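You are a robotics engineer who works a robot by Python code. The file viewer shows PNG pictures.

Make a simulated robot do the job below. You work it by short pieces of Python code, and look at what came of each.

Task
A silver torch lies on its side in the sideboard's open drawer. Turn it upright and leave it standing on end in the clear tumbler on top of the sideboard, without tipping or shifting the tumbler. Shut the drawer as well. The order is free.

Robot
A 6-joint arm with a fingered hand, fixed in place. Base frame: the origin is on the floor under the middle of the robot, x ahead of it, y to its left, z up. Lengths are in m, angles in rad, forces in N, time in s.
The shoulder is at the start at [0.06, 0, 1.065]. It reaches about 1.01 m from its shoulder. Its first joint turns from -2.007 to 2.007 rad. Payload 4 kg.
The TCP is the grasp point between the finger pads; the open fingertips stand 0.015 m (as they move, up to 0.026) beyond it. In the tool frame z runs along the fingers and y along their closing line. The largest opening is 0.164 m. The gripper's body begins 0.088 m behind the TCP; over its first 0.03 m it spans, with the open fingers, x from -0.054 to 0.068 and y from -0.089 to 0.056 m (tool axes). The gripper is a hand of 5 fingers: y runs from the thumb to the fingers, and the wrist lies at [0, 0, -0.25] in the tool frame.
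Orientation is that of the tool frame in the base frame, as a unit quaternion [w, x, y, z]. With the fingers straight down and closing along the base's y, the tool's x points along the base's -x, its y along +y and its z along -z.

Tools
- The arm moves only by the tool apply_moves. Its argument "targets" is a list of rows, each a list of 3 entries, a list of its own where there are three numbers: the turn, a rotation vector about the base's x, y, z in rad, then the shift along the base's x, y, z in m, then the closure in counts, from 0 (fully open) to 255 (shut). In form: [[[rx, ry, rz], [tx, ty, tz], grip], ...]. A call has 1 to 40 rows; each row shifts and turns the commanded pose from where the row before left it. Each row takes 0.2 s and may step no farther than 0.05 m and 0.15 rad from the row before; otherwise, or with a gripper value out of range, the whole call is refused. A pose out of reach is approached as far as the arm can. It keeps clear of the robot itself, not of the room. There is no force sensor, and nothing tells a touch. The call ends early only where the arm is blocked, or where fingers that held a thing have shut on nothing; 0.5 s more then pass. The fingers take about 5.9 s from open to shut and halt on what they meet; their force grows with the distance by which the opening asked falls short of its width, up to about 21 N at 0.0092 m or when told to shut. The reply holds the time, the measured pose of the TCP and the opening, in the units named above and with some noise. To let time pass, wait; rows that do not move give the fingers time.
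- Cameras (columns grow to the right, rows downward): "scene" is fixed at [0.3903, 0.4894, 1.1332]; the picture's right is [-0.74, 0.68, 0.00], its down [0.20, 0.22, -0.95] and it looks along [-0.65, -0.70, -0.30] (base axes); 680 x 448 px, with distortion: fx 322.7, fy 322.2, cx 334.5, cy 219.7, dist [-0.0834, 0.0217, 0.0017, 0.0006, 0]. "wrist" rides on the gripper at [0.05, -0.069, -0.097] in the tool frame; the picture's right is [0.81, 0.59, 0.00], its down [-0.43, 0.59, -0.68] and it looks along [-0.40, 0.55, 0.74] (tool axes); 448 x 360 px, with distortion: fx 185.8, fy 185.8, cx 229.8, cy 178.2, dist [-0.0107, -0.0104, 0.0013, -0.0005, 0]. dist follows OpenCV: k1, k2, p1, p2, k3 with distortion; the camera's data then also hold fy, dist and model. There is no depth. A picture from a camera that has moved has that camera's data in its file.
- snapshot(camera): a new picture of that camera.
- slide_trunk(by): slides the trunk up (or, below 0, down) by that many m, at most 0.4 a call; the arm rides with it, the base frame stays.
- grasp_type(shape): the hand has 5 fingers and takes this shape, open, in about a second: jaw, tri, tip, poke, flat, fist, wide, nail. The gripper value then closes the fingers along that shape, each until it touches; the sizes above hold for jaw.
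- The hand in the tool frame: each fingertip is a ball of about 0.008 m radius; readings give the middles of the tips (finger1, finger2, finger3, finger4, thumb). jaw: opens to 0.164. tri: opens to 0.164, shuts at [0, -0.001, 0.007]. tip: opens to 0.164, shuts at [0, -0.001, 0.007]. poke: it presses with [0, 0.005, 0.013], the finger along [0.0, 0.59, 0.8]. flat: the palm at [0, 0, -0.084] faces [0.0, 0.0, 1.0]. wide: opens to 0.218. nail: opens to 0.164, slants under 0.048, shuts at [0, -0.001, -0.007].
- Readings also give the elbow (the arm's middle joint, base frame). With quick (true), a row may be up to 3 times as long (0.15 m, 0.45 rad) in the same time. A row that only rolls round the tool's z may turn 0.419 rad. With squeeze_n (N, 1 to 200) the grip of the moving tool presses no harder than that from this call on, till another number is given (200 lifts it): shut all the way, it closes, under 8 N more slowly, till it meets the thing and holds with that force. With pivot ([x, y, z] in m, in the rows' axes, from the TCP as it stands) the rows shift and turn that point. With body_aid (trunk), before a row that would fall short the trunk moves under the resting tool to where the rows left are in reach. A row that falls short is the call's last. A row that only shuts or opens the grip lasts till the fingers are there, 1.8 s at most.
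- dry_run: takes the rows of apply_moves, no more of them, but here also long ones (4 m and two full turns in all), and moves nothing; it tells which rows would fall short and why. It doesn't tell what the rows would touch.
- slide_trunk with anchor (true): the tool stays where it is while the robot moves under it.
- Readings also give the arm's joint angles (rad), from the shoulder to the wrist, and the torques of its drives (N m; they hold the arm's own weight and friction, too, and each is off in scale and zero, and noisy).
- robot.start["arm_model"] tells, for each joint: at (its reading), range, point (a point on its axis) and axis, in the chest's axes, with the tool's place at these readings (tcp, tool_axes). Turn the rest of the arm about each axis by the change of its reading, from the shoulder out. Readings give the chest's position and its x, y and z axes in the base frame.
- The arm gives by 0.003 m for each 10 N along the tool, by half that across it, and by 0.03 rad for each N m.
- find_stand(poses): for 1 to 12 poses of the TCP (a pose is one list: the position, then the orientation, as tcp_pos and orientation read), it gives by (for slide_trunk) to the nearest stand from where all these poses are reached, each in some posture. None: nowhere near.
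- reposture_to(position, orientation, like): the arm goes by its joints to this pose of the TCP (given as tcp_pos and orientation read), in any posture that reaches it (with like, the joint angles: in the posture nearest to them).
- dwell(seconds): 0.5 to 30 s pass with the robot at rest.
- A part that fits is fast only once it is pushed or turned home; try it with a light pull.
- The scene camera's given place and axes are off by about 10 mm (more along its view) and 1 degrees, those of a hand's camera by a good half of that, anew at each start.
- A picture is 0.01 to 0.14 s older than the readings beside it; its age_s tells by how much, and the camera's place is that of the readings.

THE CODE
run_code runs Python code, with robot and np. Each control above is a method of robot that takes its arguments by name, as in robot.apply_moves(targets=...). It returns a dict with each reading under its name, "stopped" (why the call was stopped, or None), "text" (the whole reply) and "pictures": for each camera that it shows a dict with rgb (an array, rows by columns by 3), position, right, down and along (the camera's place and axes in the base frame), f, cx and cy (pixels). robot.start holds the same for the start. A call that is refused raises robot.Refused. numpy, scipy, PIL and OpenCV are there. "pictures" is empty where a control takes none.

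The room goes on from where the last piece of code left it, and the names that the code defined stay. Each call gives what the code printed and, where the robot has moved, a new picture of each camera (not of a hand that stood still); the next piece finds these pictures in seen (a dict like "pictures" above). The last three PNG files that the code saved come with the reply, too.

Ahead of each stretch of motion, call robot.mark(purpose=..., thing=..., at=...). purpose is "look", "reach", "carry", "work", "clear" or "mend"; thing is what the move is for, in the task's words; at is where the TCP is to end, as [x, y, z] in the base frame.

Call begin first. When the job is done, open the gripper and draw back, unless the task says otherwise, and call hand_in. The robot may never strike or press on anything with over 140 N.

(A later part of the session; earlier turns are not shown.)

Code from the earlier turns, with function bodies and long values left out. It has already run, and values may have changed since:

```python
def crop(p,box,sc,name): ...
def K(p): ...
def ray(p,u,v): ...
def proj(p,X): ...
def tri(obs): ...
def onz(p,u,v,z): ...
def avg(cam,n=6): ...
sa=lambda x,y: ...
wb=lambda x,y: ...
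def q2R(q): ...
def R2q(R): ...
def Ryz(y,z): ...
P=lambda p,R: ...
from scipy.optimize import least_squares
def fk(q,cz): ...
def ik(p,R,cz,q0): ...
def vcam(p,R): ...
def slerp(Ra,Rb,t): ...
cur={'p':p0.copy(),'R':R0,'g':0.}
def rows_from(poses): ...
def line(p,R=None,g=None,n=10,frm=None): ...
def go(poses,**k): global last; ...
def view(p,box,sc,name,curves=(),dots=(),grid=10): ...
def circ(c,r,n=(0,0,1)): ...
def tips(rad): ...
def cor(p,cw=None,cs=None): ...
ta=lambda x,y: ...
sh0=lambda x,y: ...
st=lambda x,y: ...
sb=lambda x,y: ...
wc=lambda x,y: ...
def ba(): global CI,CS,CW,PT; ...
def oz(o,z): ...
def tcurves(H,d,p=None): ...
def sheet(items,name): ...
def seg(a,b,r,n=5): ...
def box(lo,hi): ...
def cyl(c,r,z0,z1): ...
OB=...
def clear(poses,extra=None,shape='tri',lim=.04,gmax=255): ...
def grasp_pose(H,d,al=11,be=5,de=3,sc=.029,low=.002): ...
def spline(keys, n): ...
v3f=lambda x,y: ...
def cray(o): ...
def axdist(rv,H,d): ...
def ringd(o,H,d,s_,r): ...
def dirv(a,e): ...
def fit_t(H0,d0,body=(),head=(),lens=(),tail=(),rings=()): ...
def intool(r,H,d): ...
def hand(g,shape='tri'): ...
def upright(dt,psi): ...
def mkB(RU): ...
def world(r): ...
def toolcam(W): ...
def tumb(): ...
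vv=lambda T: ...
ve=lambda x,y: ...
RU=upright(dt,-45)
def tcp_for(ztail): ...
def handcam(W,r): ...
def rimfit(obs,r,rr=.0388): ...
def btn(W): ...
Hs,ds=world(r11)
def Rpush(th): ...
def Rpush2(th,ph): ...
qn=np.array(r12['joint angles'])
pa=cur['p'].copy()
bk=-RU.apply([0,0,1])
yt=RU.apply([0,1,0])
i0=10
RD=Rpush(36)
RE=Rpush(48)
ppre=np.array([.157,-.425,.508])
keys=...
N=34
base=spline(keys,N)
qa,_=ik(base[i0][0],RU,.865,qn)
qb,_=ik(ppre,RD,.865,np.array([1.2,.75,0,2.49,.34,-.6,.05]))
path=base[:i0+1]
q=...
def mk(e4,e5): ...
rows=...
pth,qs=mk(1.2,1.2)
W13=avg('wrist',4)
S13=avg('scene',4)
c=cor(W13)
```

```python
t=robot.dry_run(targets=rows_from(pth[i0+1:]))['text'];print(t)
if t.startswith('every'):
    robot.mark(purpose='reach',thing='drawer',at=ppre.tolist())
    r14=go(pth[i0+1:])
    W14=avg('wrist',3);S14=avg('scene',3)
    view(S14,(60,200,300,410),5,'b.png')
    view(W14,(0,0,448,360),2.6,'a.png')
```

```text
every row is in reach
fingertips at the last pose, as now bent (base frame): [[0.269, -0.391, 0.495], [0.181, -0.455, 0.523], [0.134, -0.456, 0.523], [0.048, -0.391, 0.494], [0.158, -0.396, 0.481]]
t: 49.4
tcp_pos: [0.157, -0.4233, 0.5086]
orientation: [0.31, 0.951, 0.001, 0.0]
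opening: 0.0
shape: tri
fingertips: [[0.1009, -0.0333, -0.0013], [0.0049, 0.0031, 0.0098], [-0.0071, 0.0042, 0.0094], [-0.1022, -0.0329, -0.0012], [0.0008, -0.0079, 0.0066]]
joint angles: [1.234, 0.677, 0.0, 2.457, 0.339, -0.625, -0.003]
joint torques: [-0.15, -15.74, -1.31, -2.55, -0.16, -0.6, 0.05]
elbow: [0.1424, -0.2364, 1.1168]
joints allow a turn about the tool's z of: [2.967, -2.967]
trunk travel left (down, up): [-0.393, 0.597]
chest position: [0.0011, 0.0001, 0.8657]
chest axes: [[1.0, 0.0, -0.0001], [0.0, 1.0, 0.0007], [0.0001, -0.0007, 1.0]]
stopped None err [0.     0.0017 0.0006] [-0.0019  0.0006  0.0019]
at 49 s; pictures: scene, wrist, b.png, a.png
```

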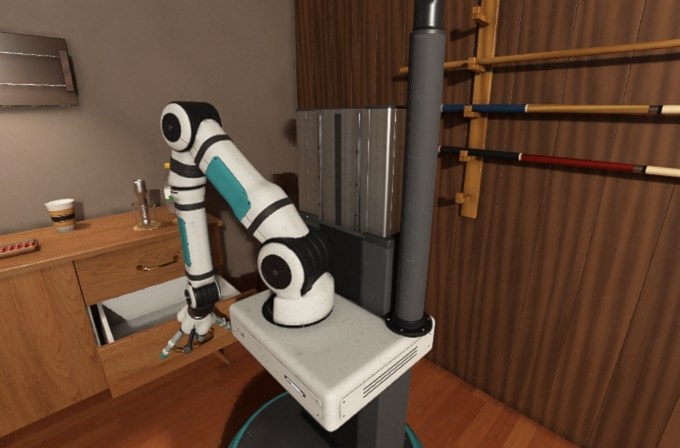

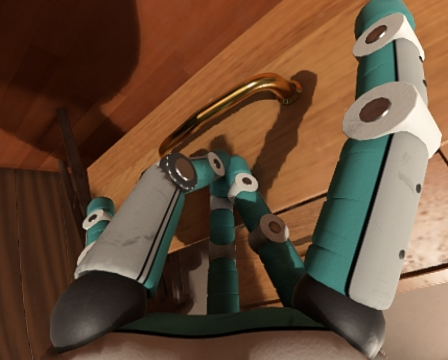

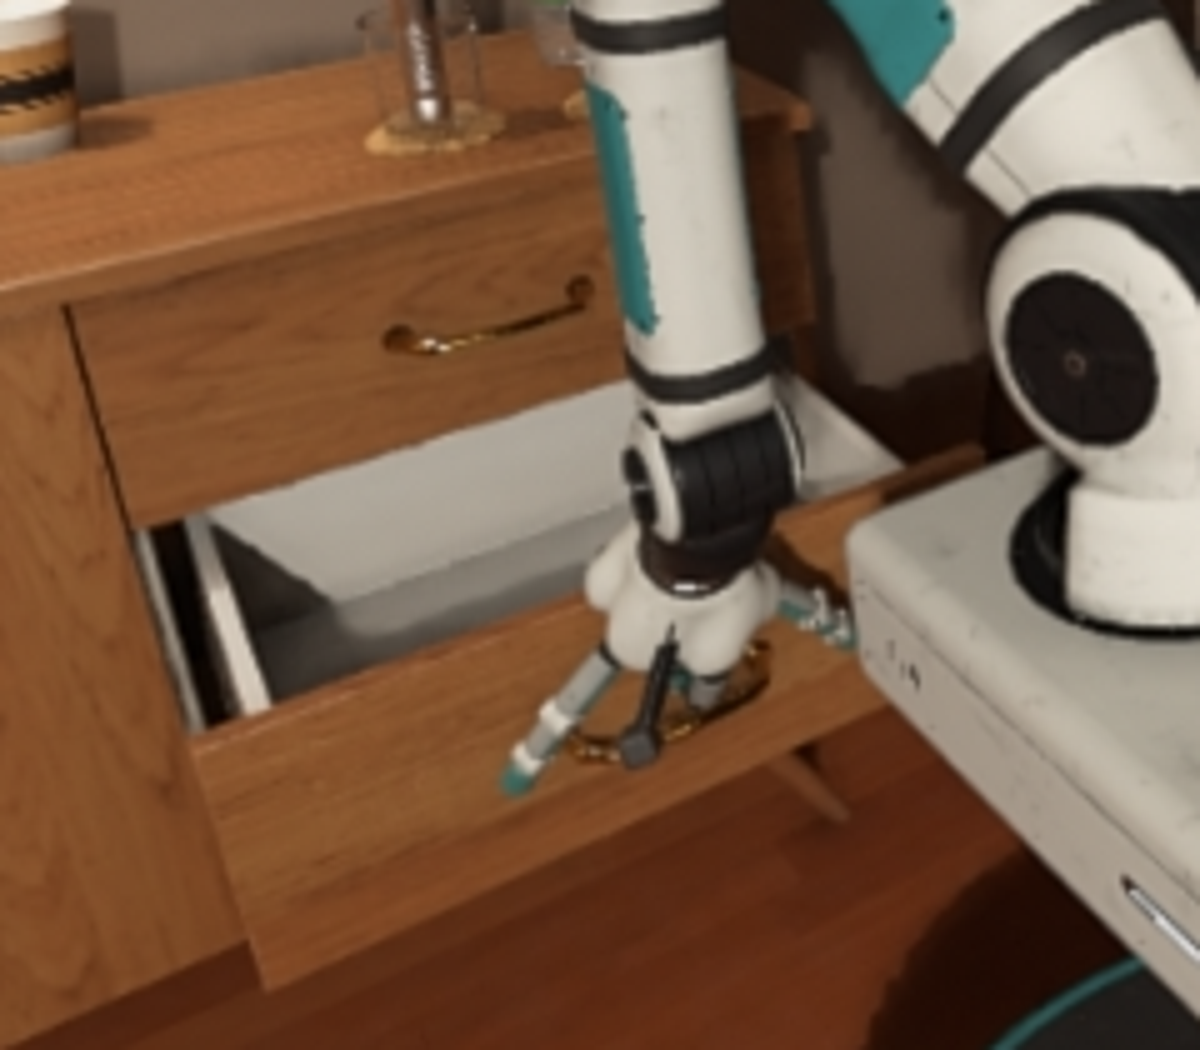

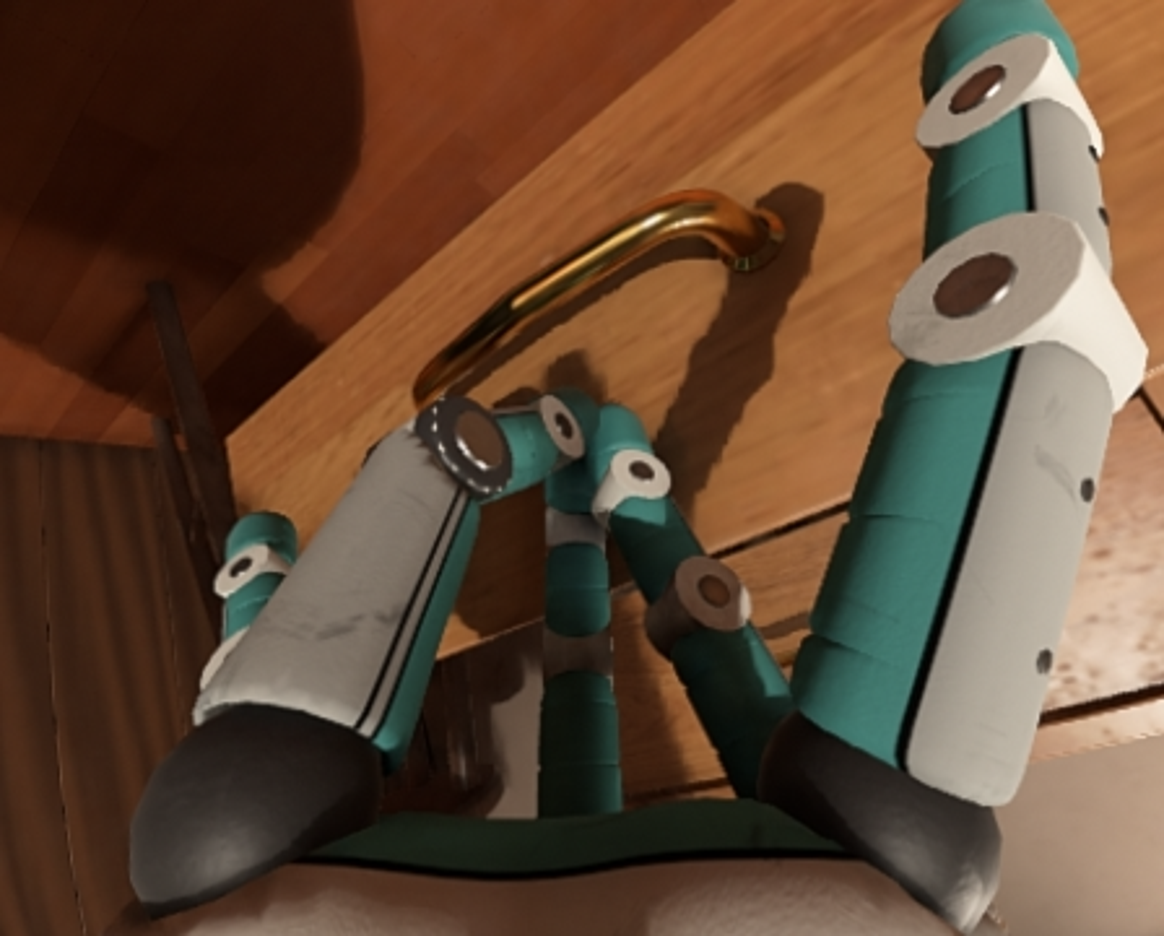

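```python
sp=np.r_[[.004,.005,.005,.005,.005,.007,.009,.011],[.013]*16,[.011,.009,.007,.005,.004,.003]];fr=np.cumsum(sp)/sp.sum()
a=cur['p'].copy();pe=np.array([.157,-.712,.507])
path=[(a+(pe-a)*t,slerp(RD,RE,min(1,t*1.2)),255) for t in fr]
sv=dict(OB);[OB.pop(k) for k in('front','lh','tape','floor','s1','s2')]
clear(path+[(pe-[0,.012,0],RE,255)],lim=.05)
t=robot.dry_run(targets=rows_from(path))['text'];print(t)
if t.startswith('every'):
    robot.mark(purpose='work',thing='drawer',at=[.157,-.724,.507])
    r15=go(path)
    W15=avg('wrist',3);S15=avg('scene',3)
    view(S15,(60,170,300,380),5,'b.png')
    view(W15,(0,0,448,360),2.6,'a.png')
```

```text
[(('f2', 'face'), (0.0059, 30)), (('f3', 'face'), (0.0059, 30)), (('palm', 'uh'), (0.0074, 30)), (('f2', 'uh'), (0.0184, 30)), (('f3', 'uh'), (0.0184, 30)), (('f5', 'face'), (0.0426, 30)), (('palm', 'face'), (0.0475, 30))]
every row is in reach
fingertips at the last pose, as now bent (base frame): [[0.259, -0.688, 0.486], [0.163, -0.721, 0.504], [0.151, -0.721, 0.506], [0.056, -0.688, 0.486], [0.158, -0.712, 0.498]]
t: 55.7
tcp_pos: [0.1574, -0.7058, 0.5064]
orientation: [0.402, 0.916, 0.003, 0.0]
opening: 0.0033
shape: tri
fingertips: [[0.1009, -0.0333, -0.0013], [0.0064, -0.0005, 0.0063], [-0.0071, 0.0002, 0.0059], [-0.1022, -0.0329, -0.0012], [0.0, -0.0113, 0.0043]]
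joint angles: [1.388, 1.002, 0.0, 1.684, 0.356, -0.387, -0.213]
joint torques: [2.27, -26.53, -0.97, -13.58, -0.35, -2.68, 0.14]
elbow: [0.1179, -0.3156, 1.019]
joints allow a turn about the tool's z of: [3.142, -2.793]
trunk travel left (down, up): [-0.393, 0.597]
chest position: [0.0011, -0.0, 0.8657]
chest axes: [[1.0, 0.0001, -0.0001], [-0.0001, 1.0, 0.0008], [0.0001, -0.0008, 1.0]]
stopped None err [ 0.0004  0.0062 -0.0006] [0.0106 0.0024 0.0055]
at 56 s; pictures: scene, wrist, b.png, a.png
```

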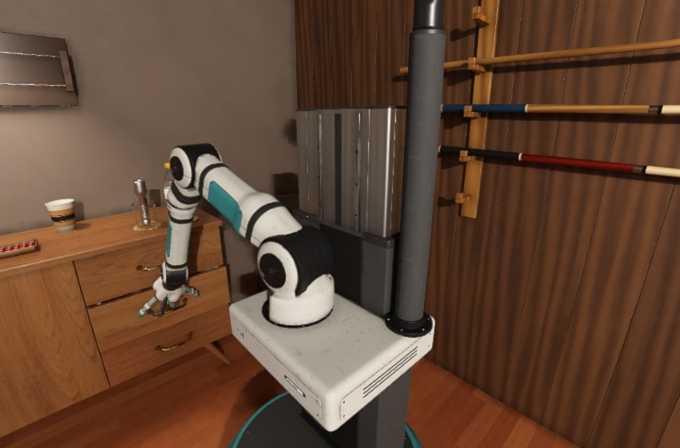

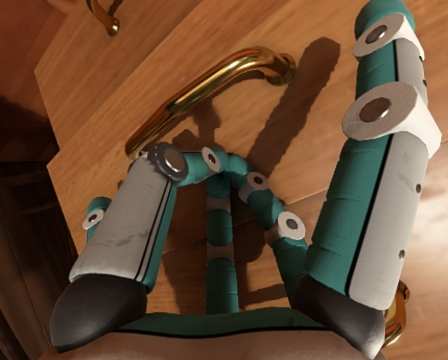

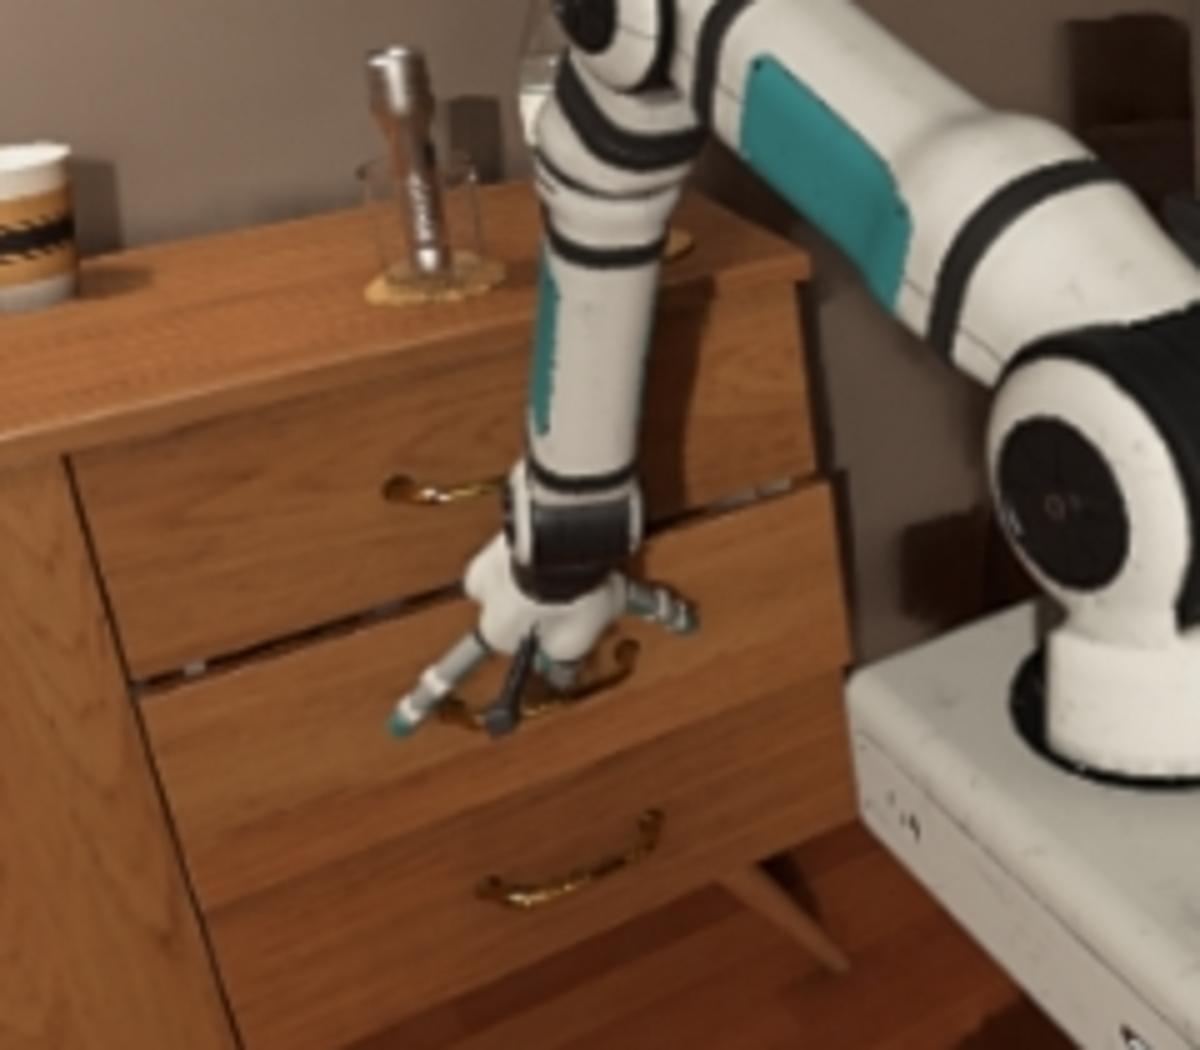

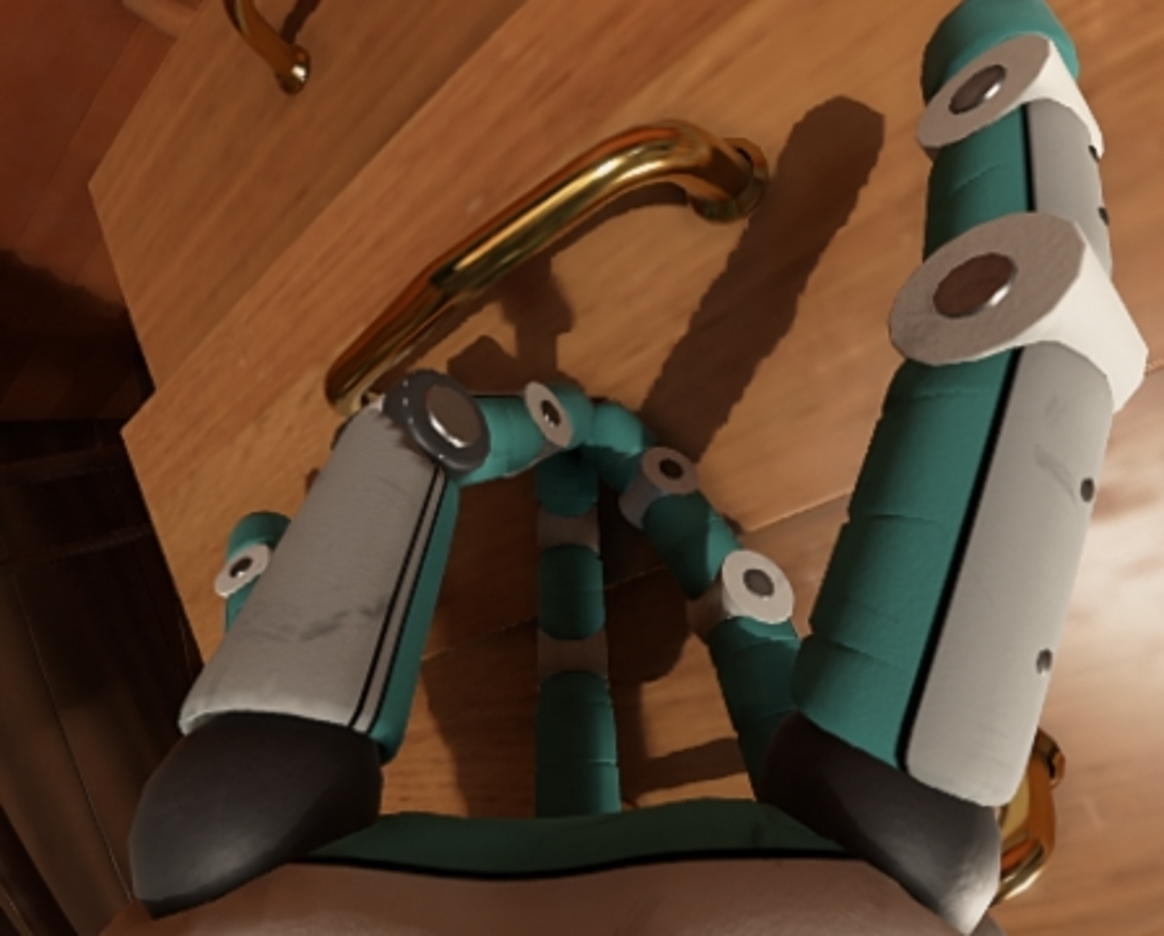

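```python
def onx(o,x):
    a,v=cray(o);return a+v*(x-a[0])/v[0]
vw=lambda W:(lambda x,y:(W,x/2.6-.5,y/2.6-.5))
print('open',onx(vw(W14)(226,439),-.085),'now',onx(vw(W15)(122,432),-.085),'shut one below',onx(vw(W15)(89,186),-.085),onx(vw(W15)(155,390),-.085))
RF=Rpush(58);pe2=np.array([.157,-.731,.504])
path=line(pe2,RF,255,n=8)
clear(path,lim=.05)
t=robot.dry_run(targets=rows_from(path))['text'];print(t)
if t.startswith('every'):
    r16=go(path)
    W16=avg('wrist',3);S16=avg('scene',3)
    view(S16,(60,170,300,380),5,'b.png')
    v16=view(W16,(10,50,130,260),5,'a.png')
```

```text
open [-0.085  -0.4633  0.3755] now [-0.085  -0.722   0.3769] shut one below [-0.085  -0.7451  0.2075] [-0.085  -0.7439  0.3509]
[(('f2', 'face'), (0.0062, 7)), (('f3', 'face'), (0.0062, 7)), (('palm', 'uh'), (0.0171, 0)), (('f2', 'uh'), (0.0252, 0)), (('f3', 'uh'), (0.0252, 0)), (('f5', 'face'), (0.0432, 7))]
every row is in reach
fingertips at the last pose, as now bent (base frame): [[0.259, -0.712, 0.479], [0.164, -0.736, 0.503], [0.151, -0.736, 0.503], [0.056, -0.712, 0.479], [0.158, -0.729, 0.494]]
t: 57.7
tcp_pos: [0.1573, -0.727, 0.5042]
orientation: [0.48, 0.877, 0.001, 0.001]
opening: 0.0031
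shape: tri
fingertips: [[0.1009, -0.0333, -0.0013], [0.0064, -0.0005, 0.0063], [-0.0067, -0.0003, 0.0057], [-0.1022, -0.0329, -0.0012], [0.0, -0.0113, 0.0043]]
joint angles: [1.384, 1.082, 0.0, 1.655, 0.276, -0.607, -0.127]
joint torques: [1.45, -27.46, -0.36, -13.23, -0.48, -2.48, 0.13]
elbow: [0.1192, -0.3248, 0.9959]
joints allow a turn about the tool's z of: [3.142, -2.793]
trunk travel left (down, up): [-0.393, 0.597]
chest position: [0.0011, -0.0, 0.8657]
chest axes: [[1.0, 0.0, -0.0001], [0.0, 1.0, 0.0009], [0.0001, -0.0009, 1.0]]
stopped None err [0.0003 0.004  0.0002] [ 0.0107 -0.0008  0.0027]
at 58 s; pictures: scene, wrist, b.png, a.png
```

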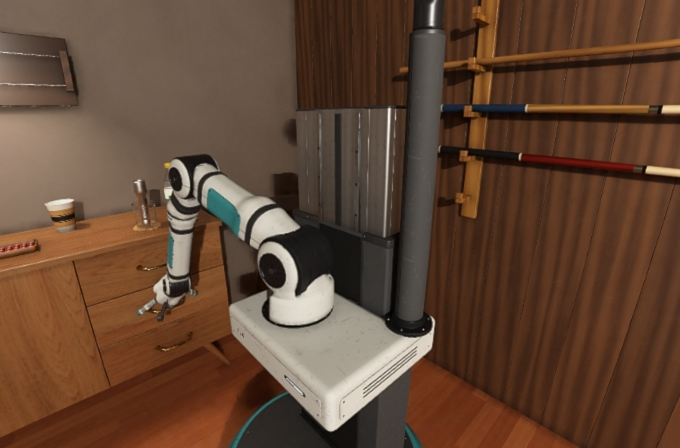

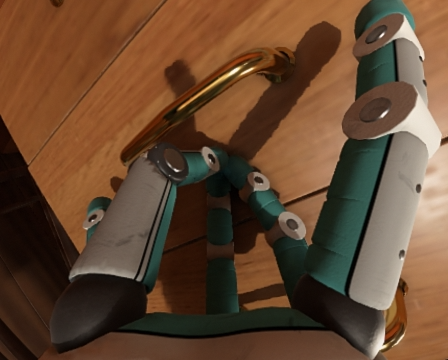

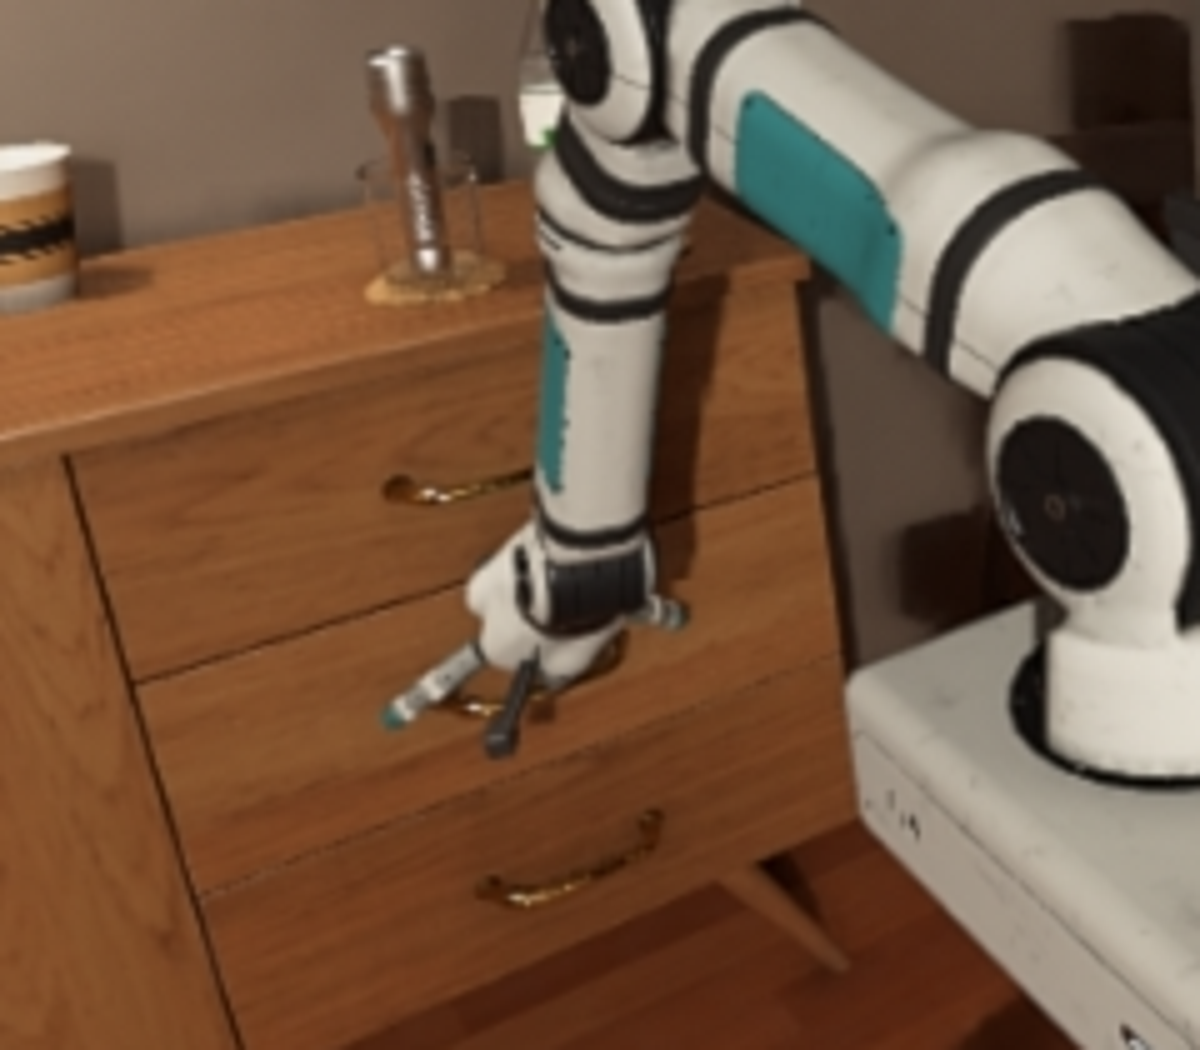

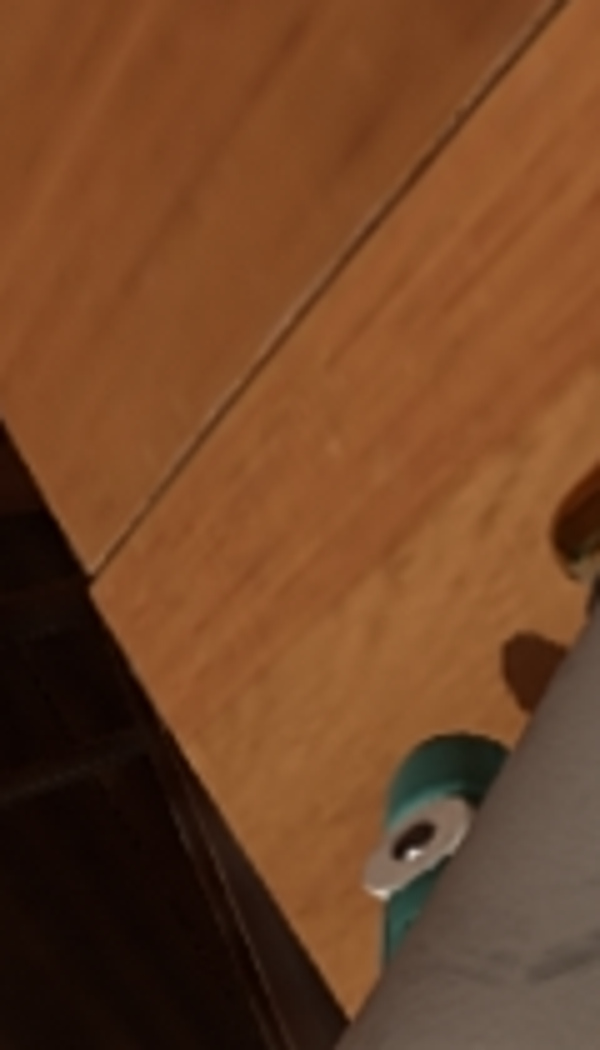

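```python
print(onx(v16(90,590),-.085),onx(v16(88,572),-.085))
r17=go(line(cur['p']+[0,-.004,0],n=3))
W17=avg('wrist',3)
v17=view(W17,(10,110,90,220),9,'a.png')
```

```text
[-0.085  -0.7436  0.3757] [-0.085  -0.7452  0.3707]
t: 58.4
tcp_pos: [0.1564, -0.7287, 0.5037]
orientation: [0.48, 0.877, 0.001, 0.001]
opening: 0.0033
shape: tri
fingertips: [[0.1009, -0.0333, -0.0013], [0.0064, -0.0005, 0.0063], [-0.0067, -0.0003, 0.0057], [-0.1022, -0.0329, -0.0012], [0.0, -0.0113, 0.0043]]
joint angles: [1.386, 1.086, 0.0, 1.648, 0.274, -0.602, -0.129]
joint torques: [1.97, -27.78, -1.0, -14.14, -0.27, -2.57, 0.14]
elbow: [0.1204, -0.3243, 0.9945]
joints allow a turn about the tool's z of: [3.142, -2.793]
trunk travel left (down, up): [-0.393, 0.597]
chest position: [0.0011, 0.0002, 0.8657]
chest axes: [[1.0, 0.0002, -0.0001], [-0.0002, 1.0, 0.0007], [0.0001, -0.0007, 1.0]]
stopped None err [-0.0006  0.0063 -0.0003] [ 0.0107 -0.0008  0.0027]
at 58 s; pictures: scene, wrist, a.png
```

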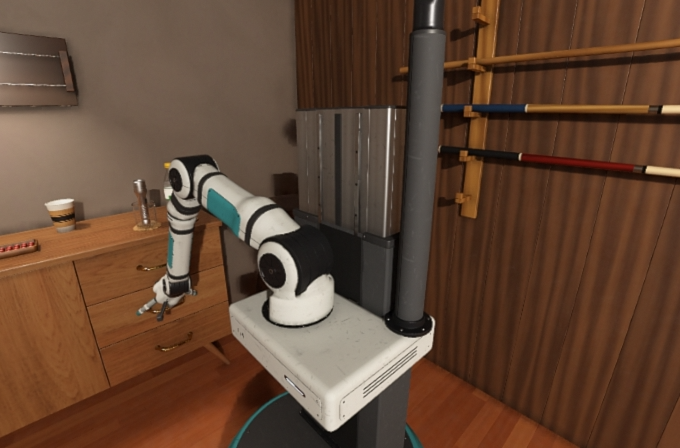

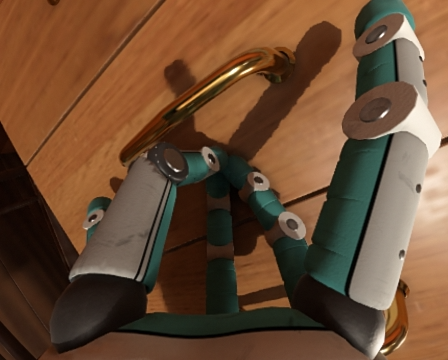

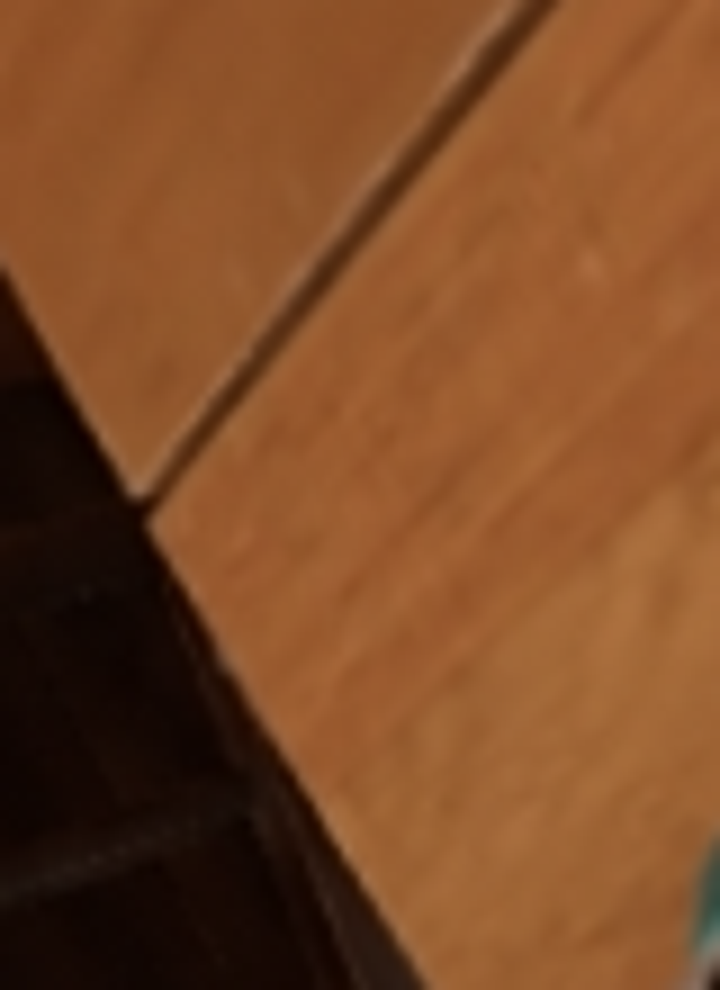

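```python
OB['face']=box([-.1,-1.1,.2],[1,-.741,.72]);OB['lh']=box([.085,-.75,.446],[.23,-.694,.47])
pz=np.array([.157,-.54,.55])
path=spline([(.2,cur['p']+[0,.045,.005],RF,240),(1,pz,RF,0)],22)
clear(path,lim=.03)
t=robot.dry_run(targets=rows_from(path))['text'];print(t)
if t.startswith('every'):
    robot.mark(purpose='clear',thing='drawer',at=pz.tolist())
    r18=go(path+[(pz,RF,0)])
    S18=avg('scene',5)
    view(S18,(60,160,300,380),5,'b.png')
    c=cor(S18);view(c,(115,165,185,240),13,'a.png',curves=tcurves(Hs,ds,c)+tumb())
```

```text
[(('f2', 'face'), (-0.0065, 0)), (('f3', 'face'), (-0.0065, 0)), (('f5', 'face'), (0.0015, 0)), (('f5', 'lh'), (0.0083, 0)), (('f1', 'lh'), (0.0085, 0)), (('f4', 'lh'), (0.0095, 0)), (('f1', 'face'), (0.0141, 0)), (('f4', 'face'), (0.0141, 0)), (('palm', 'uh'), (0.0239, 0)), (('f2', 'lh'), (0.0275, 0)), (('f3', 'lh'), (0.0275, 0))]
every row is in reach
fingertips at the last pose, as now bent (base frame): [[0.259, -0.52, 0.525], [0.164, -0.545, 0.549], [0.151, -0.544, 0.548], [0.056, -0.521, 0.525], [0.158, -0.538, 0.54]]
t: 63.5
tcp_pos: [0.1567, -0.5393, 0.5501]
orientation: [0.483, 0.876, 0.0, 0.0]
opening: 0.1075
shape: tri
fingertips: [[0.1136, -0.0368, -0.011], [0.0362, 0.0501, 0.0067], [-0.0359, 0.0496, 0.0074], [-0.112, -0.0376, -0.0099], [-0.0001, -0.0614, 0.0071]]
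joint angles: [1.285, 0.789, 0.0, 2.292, 0.297, -0.951, -0.021]
joint torques: [0.53, -16.87, -0.35, -3.78, -0.17, -0.95, 0.03]
elbow: [0.1379, -0.267, 1.087]
joints allow a turn about the tool's z of: [2.967, -2.967]
trunk travel left (down, up): [-0.393, 0.597]
chest position: [0.0011, -0.0001, 0.8657]
chest axes: [[1.0, 0.0, -0.0001], [0.0, 1.0, 0.001], [0.0001, -0.001, 1.0]]
stopped None err [-0.0003  0.0007  0.0001] [0.0045 0.     0.    ]
at 64 s; pictures: scene, wrist, b.png, a.png
```

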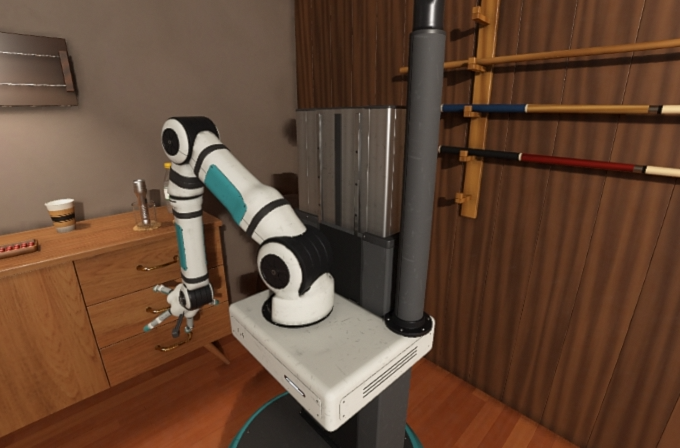

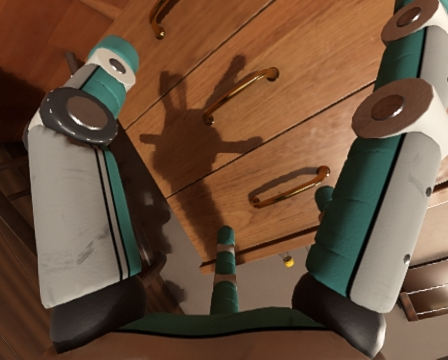

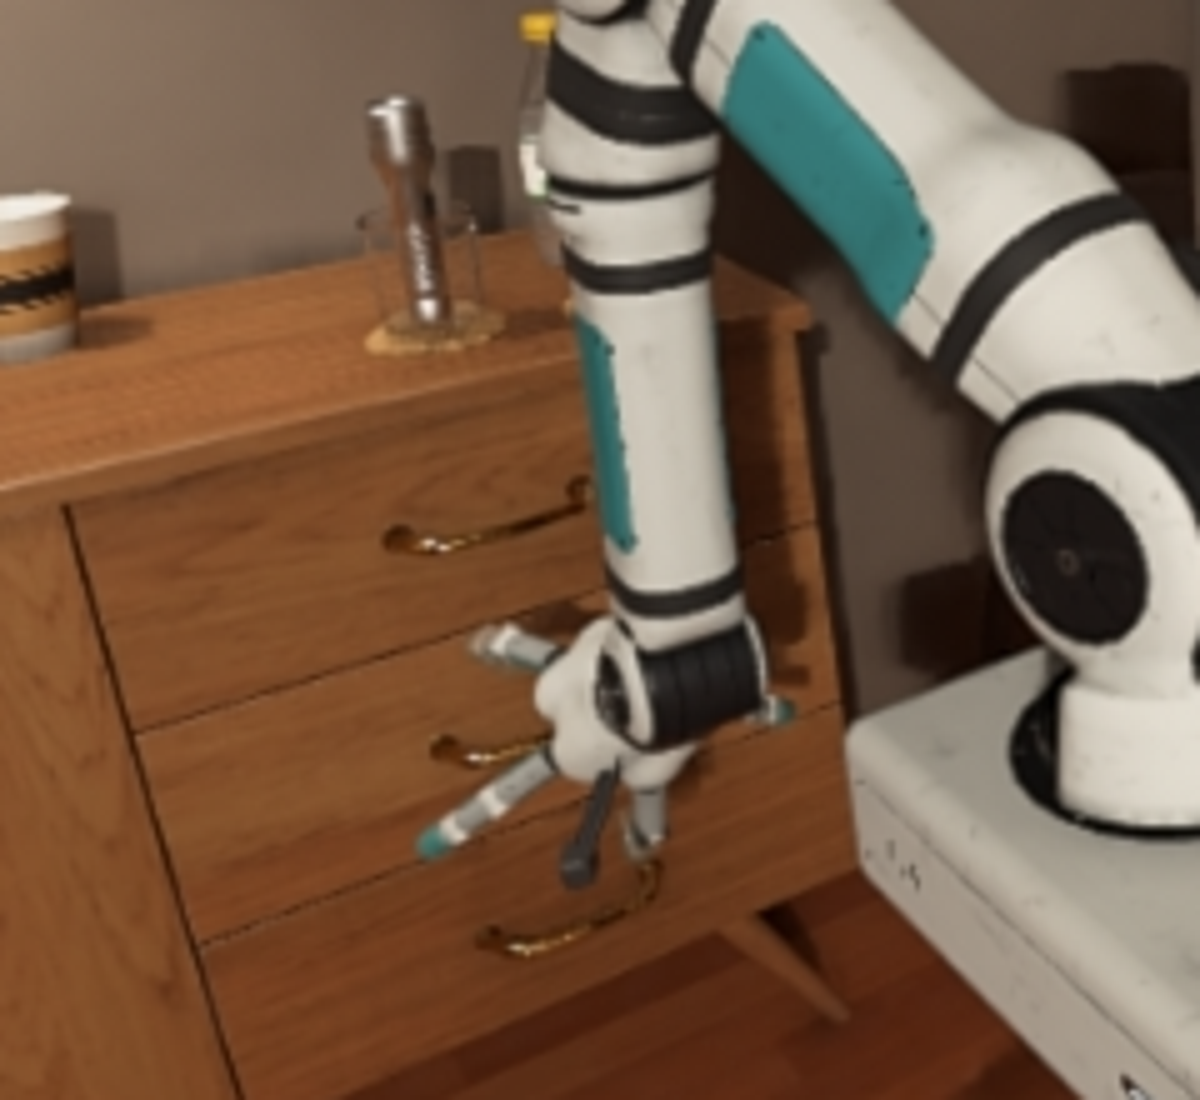

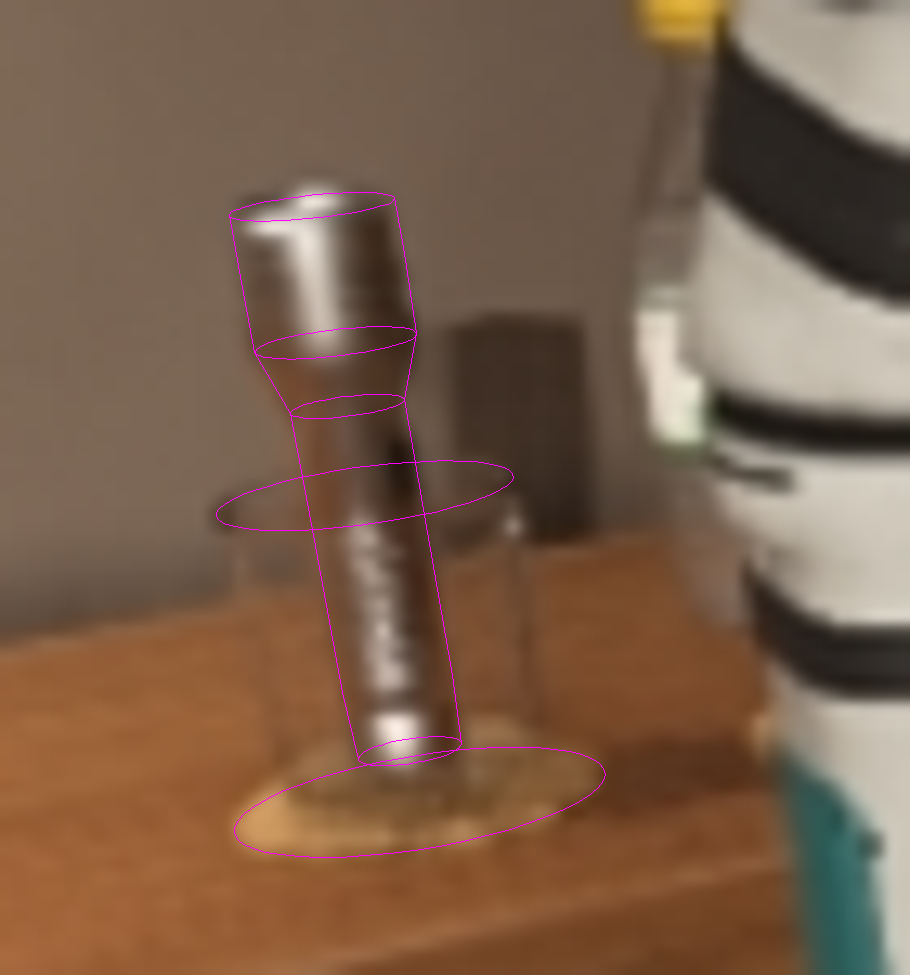

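Request:
hand_in()

```text
Handed in.
```

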